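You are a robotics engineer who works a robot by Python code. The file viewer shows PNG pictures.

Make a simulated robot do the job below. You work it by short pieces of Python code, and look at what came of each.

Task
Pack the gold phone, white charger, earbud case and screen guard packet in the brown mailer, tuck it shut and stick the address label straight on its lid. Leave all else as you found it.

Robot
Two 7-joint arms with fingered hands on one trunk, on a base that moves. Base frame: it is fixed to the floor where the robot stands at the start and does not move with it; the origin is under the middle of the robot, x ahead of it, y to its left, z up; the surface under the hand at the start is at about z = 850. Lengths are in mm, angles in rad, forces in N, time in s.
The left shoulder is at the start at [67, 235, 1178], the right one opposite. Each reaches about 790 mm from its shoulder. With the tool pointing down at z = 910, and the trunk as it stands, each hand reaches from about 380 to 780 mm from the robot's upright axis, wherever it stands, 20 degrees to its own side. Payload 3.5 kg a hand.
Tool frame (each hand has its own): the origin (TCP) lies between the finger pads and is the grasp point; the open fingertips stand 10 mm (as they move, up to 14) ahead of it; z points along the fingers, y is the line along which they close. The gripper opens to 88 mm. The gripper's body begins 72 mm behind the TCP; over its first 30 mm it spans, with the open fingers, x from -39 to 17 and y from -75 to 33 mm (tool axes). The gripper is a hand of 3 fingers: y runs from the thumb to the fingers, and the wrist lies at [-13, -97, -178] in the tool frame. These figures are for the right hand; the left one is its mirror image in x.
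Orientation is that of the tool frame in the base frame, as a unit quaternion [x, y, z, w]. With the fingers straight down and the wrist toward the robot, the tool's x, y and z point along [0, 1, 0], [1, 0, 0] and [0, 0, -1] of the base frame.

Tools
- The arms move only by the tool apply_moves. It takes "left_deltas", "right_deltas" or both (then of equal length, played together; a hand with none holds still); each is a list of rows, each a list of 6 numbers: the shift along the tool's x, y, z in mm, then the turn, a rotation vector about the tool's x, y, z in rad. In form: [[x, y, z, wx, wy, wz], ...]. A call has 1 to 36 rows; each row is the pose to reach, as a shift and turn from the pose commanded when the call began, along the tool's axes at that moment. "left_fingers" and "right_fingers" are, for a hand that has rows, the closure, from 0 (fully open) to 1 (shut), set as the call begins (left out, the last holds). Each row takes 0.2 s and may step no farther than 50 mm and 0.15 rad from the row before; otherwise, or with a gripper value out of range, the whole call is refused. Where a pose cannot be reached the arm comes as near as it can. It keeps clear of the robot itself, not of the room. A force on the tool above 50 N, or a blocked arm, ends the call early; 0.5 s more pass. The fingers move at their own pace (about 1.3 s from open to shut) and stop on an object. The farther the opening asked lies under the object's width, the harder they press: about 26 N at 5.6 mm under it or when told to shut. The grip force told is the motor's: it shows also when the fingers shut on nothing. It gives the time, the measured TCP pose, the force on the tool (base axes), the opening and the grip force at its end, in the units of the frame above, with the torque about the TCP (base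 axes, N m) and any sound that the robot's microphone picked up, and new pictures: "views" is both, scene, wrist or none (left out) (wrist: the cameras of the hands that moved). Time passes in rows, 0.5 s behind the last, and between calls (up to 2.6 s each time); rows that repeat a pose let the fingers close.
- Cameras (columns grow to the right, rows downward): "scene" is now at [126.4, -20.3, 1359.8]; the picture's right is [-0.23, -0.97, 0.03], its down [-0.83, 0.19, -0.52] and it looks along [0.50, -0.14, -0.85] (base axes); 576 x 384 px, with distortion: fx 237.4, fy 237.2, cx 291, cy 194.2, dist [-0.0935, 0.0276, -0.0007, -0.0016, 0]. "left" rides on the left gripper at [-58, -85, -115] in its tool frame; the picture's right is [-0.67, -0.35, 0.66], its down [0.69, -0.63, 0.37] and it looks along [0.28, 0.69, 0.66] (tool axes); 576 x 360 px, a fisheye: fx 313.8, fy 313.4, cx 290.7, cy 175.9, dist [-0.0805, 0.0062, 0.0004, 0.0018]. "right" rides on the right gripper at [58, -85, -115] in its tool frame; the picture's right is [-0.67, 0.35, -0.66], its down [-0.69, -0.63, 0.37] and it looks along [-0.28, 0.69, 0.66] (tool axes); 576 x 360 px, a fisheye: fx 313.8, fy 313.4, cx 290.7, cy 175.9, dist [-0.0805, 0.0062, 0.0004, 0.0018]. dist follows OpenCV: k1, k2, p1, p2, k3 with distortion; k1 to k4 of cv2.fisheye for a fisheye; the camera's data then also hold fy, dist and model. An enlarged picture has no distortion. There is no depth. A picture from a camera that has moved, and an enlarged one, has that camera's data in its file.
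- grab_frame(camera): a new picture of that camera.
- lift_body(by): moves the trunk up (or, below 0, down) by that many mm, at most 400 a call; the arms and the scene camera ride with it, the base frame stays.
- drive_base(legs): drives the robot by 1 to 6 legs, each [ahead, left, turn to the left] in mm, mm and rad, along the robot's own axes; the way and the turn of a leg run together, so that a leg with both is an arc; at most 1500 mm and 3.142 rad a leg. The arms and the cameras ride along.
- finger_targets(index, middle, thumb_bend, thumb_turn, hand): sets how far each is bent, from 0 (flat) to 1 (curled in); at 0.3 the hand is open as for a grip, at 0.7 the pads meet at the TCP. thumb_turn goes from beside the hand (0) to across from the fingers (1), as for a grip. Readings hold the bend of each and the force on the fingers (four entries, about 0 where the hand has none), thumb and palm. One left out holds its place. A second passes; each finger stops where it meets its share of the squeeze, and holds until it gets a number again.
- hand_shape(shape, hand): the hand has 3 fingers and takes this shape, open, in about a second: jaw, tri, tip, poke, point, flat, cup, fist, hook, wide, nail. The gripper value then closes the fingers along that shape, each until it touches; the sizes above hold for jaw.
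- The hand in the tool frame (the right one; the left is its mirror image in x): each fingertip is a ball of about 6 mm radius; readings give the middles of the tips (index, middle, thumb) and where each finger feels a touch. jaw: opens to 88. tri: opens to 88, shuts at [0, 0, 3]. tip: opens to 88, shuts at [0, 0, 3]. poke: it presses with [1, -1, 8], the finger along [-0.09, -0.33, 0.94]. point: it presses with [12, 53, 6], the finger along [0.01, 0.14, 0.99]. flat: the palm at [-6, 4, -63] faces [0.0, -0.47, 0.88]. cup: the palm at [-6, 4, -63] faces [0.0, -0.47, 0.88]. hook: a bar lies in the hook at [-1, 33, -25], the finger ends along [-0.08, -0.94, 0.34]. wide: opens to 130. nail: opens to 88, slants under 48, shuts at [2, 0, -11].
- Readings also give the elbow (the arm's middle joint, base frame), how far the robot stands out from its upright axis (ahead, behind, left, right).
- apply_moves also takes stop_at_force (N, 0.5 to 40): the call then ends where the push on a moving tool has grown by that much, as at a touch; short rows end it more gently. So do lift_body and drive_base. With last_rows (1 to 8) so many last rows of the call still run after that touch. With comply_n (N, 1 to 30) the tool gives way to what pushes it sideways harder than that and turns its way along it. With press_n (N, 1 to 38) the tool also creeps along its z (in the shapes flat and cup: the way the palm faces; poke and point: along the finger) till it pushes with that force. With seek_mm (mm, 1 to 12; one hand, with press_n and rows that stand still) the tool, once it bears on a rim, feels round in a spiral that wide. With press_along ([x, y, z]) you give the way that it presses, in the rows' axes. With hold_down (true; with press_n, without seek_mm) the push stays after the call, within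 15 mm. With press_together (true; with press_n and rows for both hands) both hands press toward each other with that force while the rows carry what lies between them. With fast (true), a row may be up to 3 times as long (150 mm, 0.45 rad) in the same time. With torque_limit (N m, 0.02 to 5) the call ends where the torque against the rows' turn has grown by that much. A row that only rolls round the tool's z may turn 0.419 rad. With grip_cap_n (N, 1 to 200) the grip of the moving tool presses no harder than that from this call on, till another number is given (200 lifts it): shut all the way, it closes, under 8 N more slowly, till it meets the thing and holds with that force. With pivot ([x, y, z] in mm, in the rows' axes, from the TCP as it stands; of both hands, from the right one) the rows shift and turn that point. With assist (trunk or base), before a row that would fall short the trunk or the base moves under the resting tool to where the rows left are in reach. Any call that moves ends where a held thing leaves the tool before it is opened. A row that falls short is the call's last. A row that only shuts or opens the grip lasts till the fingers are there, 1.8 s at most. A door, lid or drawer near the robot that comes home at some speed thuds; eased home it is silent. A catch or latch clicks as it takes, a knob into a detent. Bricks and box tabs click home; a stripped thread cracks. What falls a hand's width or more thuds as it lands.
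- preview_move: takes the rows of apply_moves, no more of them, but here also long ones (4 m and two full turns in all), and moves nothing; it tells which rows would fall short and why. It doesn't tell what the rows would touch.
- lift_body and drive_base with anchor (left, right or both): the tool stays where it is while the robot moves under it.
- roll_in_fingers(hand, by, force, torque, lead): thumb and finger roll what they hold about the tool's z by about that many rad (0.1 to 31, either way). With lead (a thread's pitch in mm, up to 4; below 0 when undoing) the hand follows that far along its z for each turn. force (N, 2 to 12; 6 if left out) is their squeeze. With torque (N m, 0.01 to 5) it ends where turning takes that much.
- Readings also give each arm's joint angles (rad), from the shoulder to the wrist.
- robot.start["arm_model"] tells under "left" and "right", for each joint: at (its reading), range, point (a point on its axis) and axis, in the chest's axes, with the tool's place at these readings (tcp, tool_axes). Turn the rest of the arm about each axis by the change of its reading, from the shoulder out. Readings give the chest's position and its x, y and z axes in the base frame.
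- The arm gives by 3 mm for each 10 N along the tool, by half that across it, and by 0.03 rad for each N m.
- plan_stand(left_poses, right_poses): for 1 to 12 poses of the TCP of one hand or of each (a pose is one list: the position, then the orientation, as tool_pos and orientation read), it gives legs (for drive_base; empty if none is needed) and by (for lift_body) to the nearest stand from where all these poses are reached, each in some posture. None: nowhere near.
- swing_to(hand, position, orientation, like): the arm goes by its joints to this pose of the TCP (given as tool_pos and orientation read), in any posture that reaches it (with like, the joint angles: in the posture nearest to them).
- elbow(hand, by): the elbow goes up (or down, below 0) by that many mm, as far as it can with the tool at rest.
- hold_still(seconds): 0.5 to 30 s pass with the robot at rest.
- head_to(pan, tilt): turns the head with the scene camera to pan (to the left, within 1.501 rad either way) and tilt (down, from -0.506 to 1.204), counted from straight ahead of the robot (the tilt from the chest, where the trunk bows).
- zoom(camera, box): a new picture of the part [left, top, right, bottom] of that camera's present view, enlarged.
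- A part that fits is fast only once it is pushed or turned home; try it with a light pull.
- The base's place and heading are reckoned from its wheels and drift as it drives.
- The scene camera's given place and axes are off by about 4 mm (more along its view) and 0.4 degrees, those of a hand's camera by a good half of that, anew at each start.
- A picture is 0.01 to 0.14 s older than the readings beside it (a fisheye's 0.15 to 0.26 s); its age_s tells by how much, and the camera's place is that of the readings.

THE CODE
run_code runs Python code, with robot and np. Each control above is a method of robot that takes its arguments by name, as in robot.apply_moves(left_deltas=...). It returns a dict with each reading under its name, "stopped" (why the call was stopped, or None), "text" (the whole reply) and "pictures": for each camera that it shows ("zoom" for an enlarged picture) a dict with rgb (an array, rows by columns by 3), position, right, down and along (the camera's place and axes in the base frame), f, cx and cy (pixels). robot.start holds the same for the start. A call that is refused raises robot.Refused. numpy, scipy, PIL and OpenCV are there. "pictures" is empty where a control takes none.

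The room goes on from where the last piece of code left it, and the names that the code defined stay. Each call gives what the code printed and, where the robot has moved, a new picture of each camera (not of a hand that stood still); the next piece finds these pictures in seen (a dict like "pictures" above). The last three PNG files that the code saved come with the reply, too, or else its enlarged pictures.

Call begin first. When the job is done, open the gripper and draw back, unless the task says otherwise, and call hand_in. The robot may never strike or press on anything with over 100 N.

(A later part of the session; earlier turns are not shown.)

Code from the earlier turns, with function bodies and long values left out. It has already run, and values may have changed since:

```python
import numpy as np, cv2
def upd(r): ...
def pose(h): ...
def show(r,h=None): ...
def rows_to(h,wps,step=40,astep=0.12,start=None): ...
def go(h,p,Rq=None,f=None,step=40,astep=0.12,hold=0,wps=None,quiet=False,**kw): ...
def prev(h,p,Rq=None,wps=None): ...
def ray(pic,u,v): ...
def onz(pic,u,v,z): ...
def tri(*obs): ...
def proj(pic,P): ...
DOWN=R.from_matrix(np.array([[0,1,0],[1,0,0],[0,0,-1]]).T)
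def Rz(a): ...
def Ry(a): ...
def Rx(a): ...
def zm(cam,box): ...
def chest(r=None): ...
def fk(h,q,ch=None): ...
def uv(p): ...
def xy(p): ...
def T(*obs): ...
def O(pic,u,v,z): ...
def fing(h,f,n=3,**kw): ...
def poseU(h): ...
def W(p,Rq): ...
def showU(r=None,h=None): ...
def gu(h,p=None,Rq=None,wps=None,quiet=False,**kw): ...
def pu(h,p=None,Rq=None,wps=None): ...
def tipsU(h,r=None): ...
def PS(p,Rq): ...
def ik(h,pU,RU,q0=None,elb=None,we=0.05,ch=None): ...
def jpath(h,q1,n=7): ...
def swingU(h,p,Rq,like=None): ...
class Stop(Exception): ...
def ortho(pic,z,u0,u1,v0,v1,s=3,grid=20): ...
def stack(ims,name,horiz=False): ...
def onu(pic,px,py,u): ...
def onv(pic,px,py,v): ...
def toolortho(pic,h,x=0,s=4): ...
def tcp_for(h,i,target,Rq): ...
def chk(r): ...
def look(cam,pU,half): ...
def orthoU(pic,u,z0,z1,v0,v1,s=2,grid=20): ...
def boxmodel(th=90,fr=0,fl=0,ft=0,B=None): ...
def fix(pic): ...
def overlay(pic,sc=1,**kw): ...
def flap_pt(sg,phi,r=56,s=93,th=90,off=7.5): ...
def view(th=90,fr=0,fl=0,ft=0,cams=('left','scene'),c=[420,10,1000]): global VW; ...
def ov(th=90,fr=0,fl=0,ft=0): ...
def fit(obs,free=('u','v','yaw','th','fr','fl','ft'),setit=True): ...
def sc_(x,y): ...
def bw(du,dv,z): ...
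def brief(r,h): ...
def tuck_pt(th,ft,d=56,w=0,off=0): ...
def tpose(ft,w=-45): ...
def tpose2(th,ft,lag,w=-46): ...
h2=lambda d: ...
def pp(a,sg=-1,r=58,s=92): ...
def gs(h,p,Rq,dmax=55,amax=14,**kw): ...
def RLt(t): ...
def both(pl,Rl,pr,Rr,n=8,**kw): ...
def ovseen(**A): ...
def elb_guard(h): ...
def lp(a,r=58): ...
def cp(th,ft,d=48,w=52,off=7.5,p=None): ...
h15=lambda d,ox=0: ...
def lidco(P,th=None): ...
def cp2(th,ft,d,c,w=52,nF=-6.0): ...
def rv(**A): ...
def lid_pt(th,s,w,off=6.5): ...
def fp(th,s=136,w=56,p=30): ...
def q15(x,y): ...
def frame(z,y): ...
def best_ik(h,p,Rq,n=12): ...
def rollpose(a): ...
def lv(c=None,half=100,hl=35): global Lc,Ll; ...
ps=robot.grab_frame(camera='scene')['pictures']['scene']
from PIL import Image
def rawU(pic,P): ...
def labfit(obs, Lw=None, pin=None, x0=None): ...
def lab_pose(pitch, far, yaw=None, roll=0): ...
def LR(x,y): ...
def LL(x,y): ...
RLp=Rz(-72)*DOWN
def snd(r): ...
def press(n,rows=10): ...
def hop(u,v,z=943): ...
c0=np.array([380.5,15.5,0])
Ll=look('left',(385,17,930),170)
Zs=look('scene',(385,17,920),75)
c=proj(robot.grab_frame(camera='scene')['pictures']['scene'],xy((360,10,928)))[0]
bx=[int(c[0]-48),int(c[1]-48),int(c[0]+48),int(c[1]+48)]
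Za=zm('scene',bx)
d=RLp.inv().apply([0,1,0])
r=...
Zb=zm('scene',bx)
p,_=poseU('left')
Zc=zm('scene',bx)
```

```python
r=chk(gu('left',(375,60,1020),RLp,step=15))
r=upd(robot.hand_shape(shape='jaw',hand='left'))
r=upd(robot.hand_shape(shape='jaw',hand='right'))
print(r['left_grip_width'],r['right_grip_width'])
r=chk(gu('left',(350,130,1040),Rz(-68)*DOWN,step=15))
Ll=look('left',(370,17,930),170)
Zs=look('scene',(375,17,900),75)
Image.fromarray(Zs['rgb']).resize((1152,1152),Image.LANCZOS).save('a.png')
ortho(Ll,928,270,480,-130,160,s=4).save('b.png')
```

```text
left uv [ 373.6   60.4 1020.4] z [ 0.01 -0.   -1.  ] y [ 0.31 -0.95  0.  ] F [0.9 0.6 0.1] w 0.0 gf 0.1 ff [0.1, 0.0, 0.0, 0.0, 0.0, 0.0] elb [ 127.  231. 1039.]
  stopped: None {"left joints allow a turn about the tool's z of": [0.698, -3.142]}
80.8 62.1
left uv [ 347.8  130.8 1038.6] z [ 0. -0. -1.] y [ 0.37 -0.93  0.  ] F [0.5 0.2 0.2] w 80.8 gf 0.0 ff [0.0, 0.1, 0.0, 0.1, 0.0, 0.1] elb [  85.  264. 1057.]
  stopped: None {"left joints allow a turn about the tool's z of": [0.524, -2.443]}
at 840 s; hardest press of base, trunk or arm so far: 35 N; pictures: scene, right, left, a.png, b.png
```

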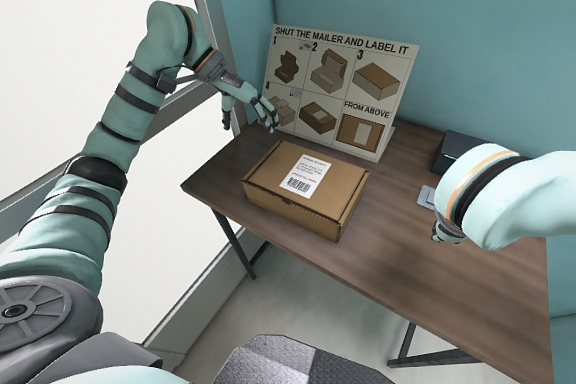

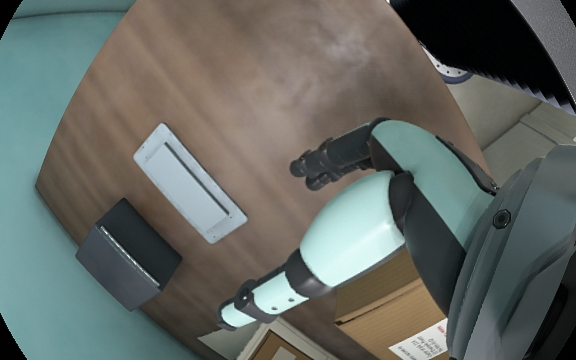

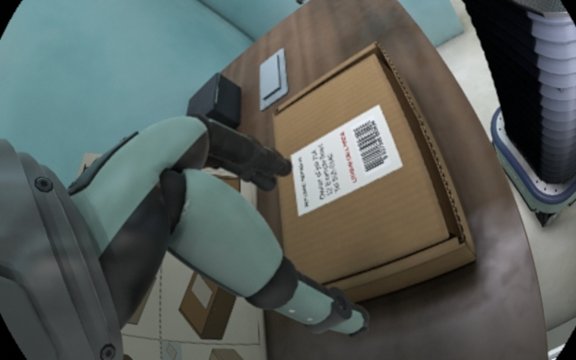

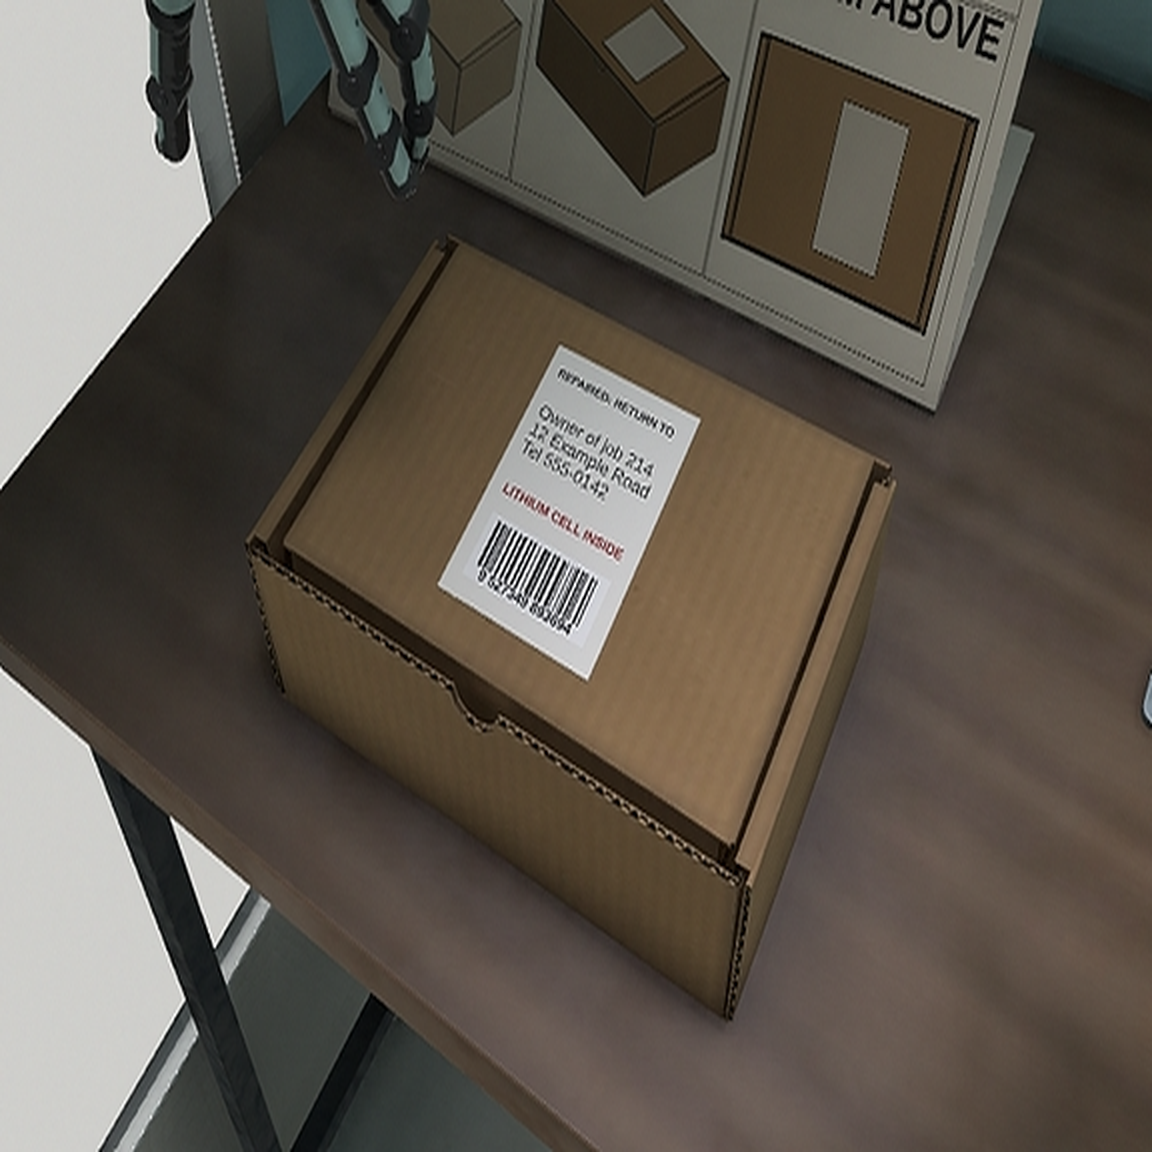

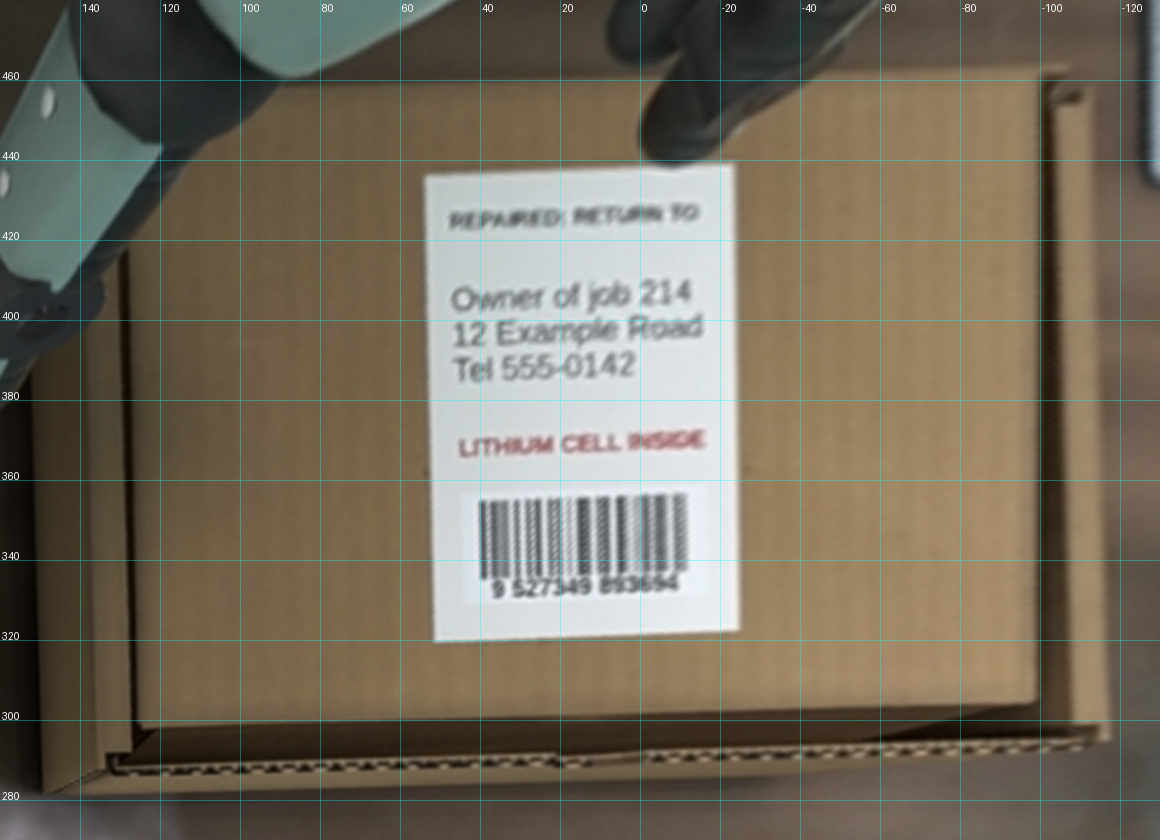

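```python
p,Rt=poseU('right')
r=chk(gu('right',(330,-330,1050),Rt,f=0,step=20))
r=chk(gu('left',(320,130,1075),Rz(-68)*DOWN,f=0,step=15))
r=robot.hold_still(seconds=3)
print(r['left_grip_width'],r['right_grip_width'],uv(np.array(r['left_elbow'])),uv(np.array(r['right_elbow'])))
ps=robot.grab_frame(camera='scene')['pictures']['scene']
p00=robot.start['pictures']['scene']
stack([ortho(p00,858,200,780,-530,360,s=1.2,grid=50),ortho(ps,858,200,780,-530,360,s=1.2,grid=50)],'a.png')
stack([Image.fromarray(p00['rgb']).resize((1152,768),Image.LANCZOS),Image.fromarray(ps['rgb']).resize((1152,768),Image.LANCZOS)],'b.png')
```

```text
right uv [ 352.1 -304.  1036.1] z [ 0.93  0.01 -0.36] y [-0.35 -0.08 -0.93] F [-0.   0.3  0.2] w 82.3 gf 0.1 ff [0.0, 0.1, 0.0, 0.1, 0.0, 0.0] elb [ 321. -556. 1205.]
  stopped: None {'right hand out of reach, approached as far as the arm can': 'row 3 (row 3: joint 4 at its end (1 is at the shoulder); short by 4.0 mm and 0.0 rad)', "right joints allow a turn about the tool's z of": [0.0, -2.094]}
left uv [ 348.7  130.7 1040.2] z [ 0. -0. -1.] y [ 0.37 -0.93  0.  ] F [ 0.1 -0.1 -0.5] w 80.8 gf 0.0 ff [0.0, 0.0, 0.1, 0.1, 0.0, 0.0] elb [  86.  265. 1062.]
right uv [ 352.1 -304.  1036.1] z [ 0.93  0.01 -0.36] y [-0.35 -0.08 -0.93] F [-0.   0.3  0.2] w 82.3 gf 0.1 ff [0.0, 0.1, 0.0, 0.1, 0.0, 0.0] elb [ 321. -556. 1205.]
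  stopped: None {'right hand out of reach, approached as far as the arm can': 'row 3 (row 3: joint 4 at its end (1 is at the shoulder); short by 4.0 mm and 0.0 rad)', "right joints allow a turn about the tool's z of": [0.0, -2.094]}
Traceback (most recent call last):
  File "code148", line 2, in <module>
    r=chk(gu('right',(330,-330,1050),Rt,f=0,step=20))
  File "code61", line 4, in chk
    if r['stopped'] or bad: showU(r); raise Stop(str(r['stopped'])+str(bad))
                                      ^^^^^^^^^^^^^^^^^^^^^^^^^^^^^^^^^^^^^^
Stop: None['right hand out of reach, approached as far as the arm can']
at 843 s; hardest press of base, trunk or arm so far: 35 N; pictures: scene, right
```

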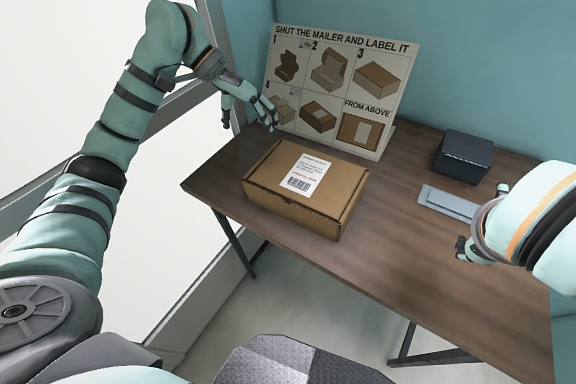

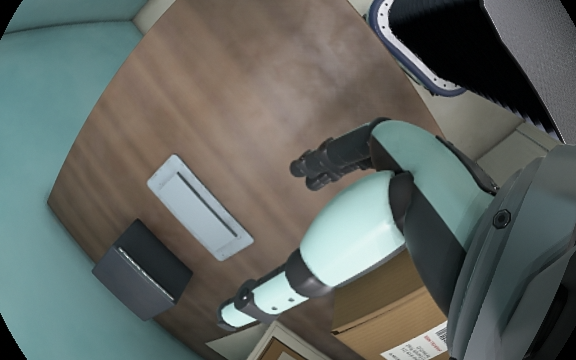

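```python
r=gu('left',(335,125,1070),Rz(-68)*DOWN,f=0,step=15)
r=robot.hold_still(seconds=3)
print(r['left_grip_width'],r['right_grip_width'],uv(np.array(r['left_elbow'])),uv(np.array(r['right_elbow'])))
ps=robot.grab_frame(camera='scene')['pictures']['scene']
p00=robot.start['pictures']['scene']
stack([ortho(p00,858,200,780,-530,360,s=1.2,grid=50),ortho(ps,858,200,780,-530,360,s=1.2,grid=50)],'a.png')
stack([Image.fromarray(p00['rgb']).resize((1152,768),Image.LANCZOS),Image.fromarray(ps['rgb']).resize((1152,768),Image.LANCZOS)],'b.png')
```

```text
left uv [ 334.7  124.8 1070.6] z [-0.    0.01 -1.  ] y [ 0.37 -0.93 -0.01] F [-0.8 -0.6 -0.4] w 80.8 gf 0.0 ff [0.0, 0.0, 0.1, 0.0, 0.1, 0.0] elb [  84.  277. 1084.]
  stopped: None {"left joints allow a turn about the tool's z of": [0.349, -2.443]}
80.8 82.3 [  83.641  277.234 1083.6  ] [ 321.168 -555.766 1205.3  ]
at 850 s; hardest press of base, trunk or arm so far: 35 N; pictures: scene, left, a.png, b.png
```

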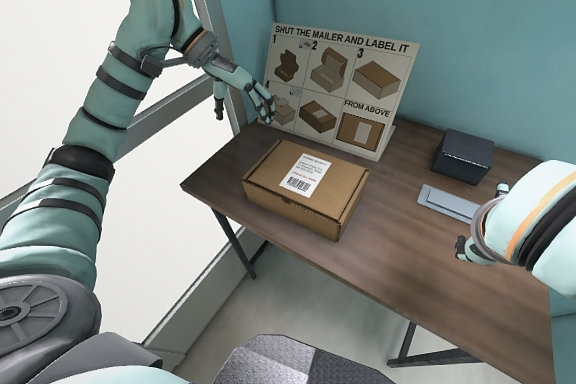

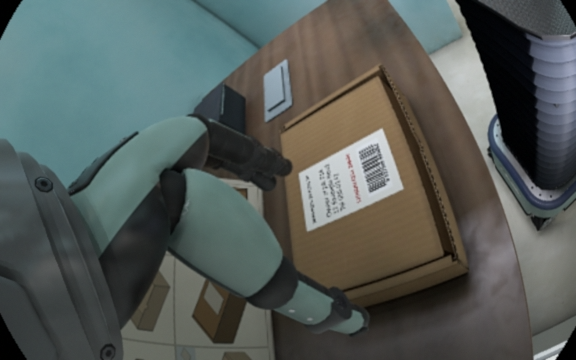

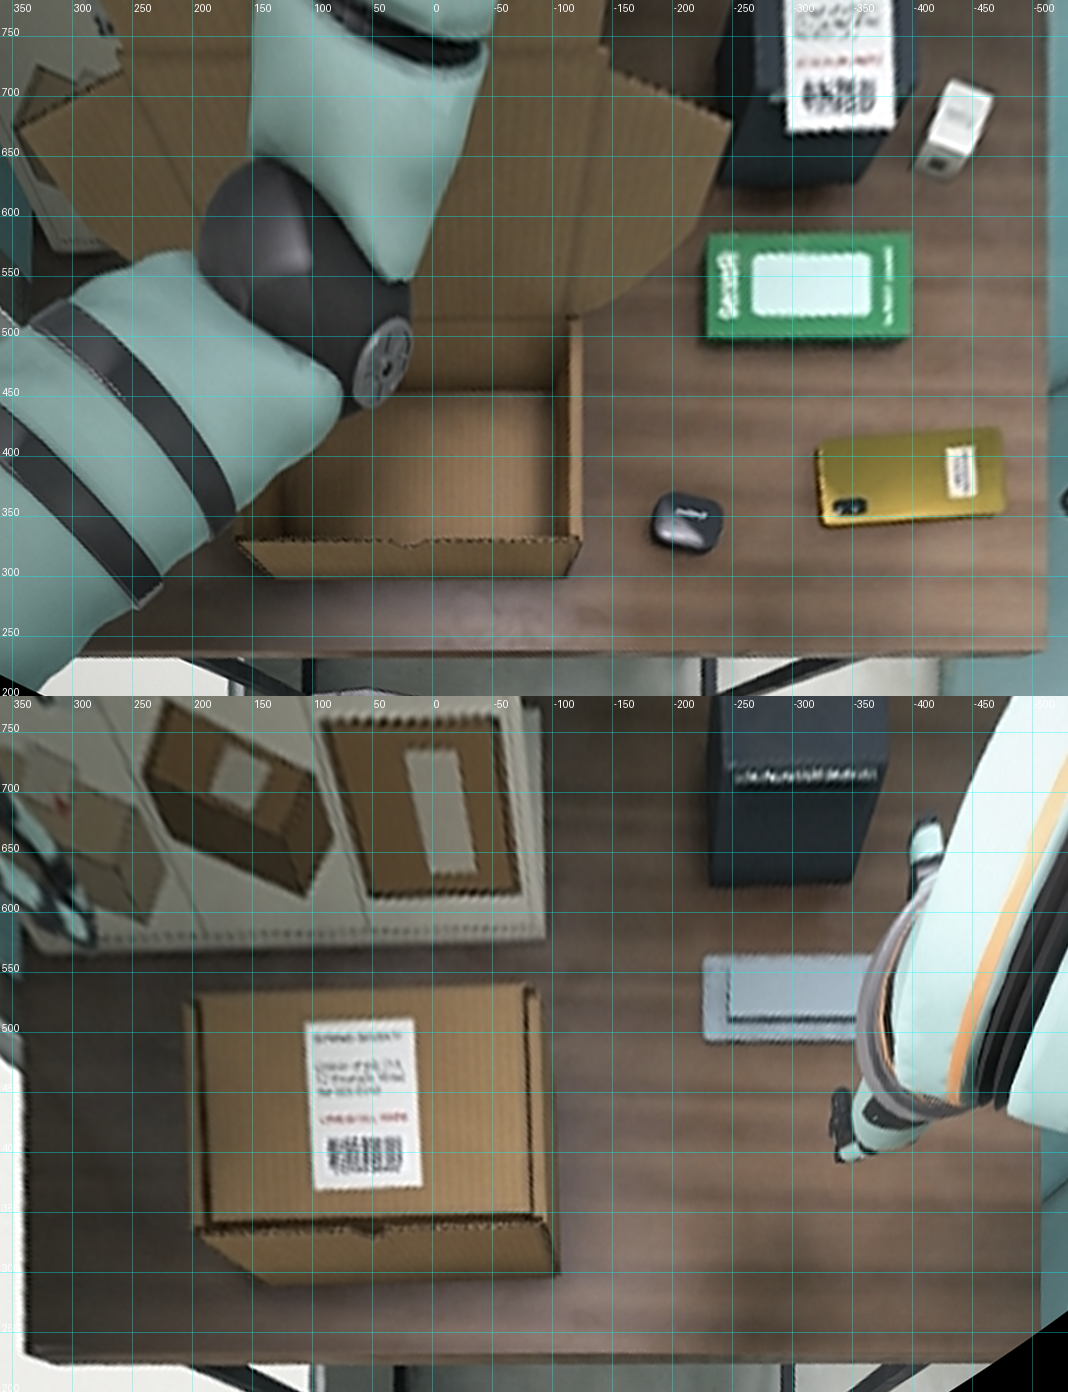

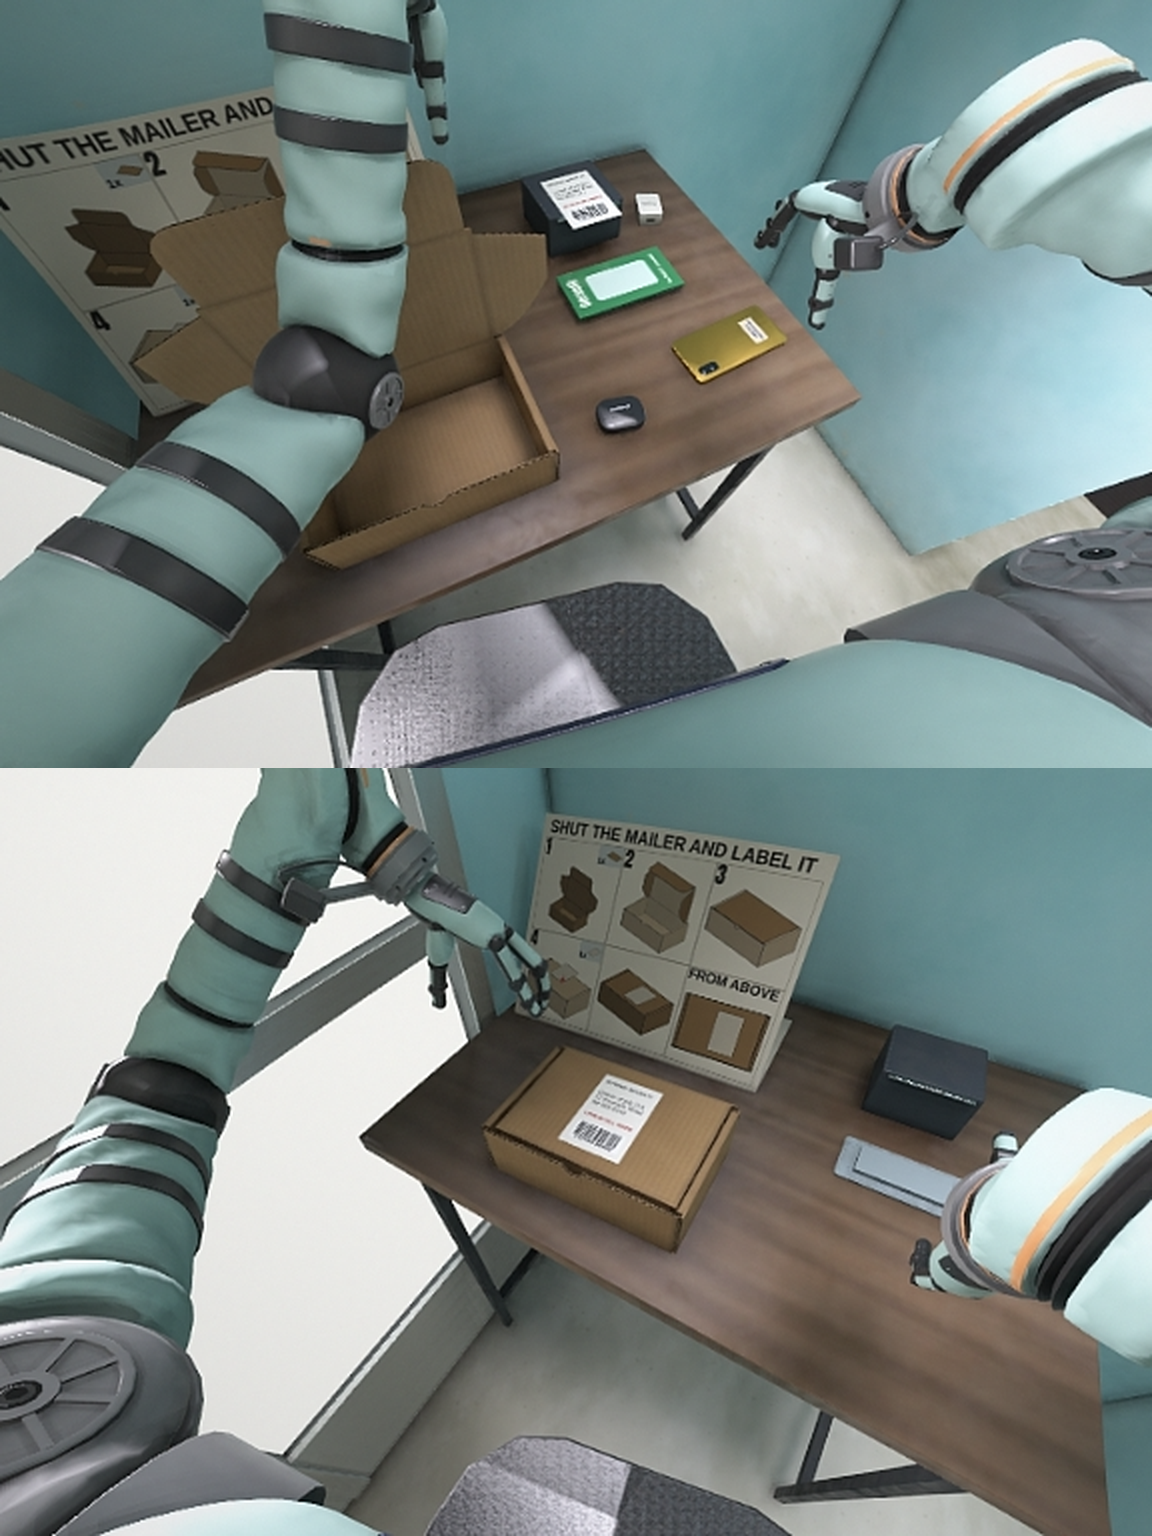

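Request:
hand_in()

```text
Handed in.
```

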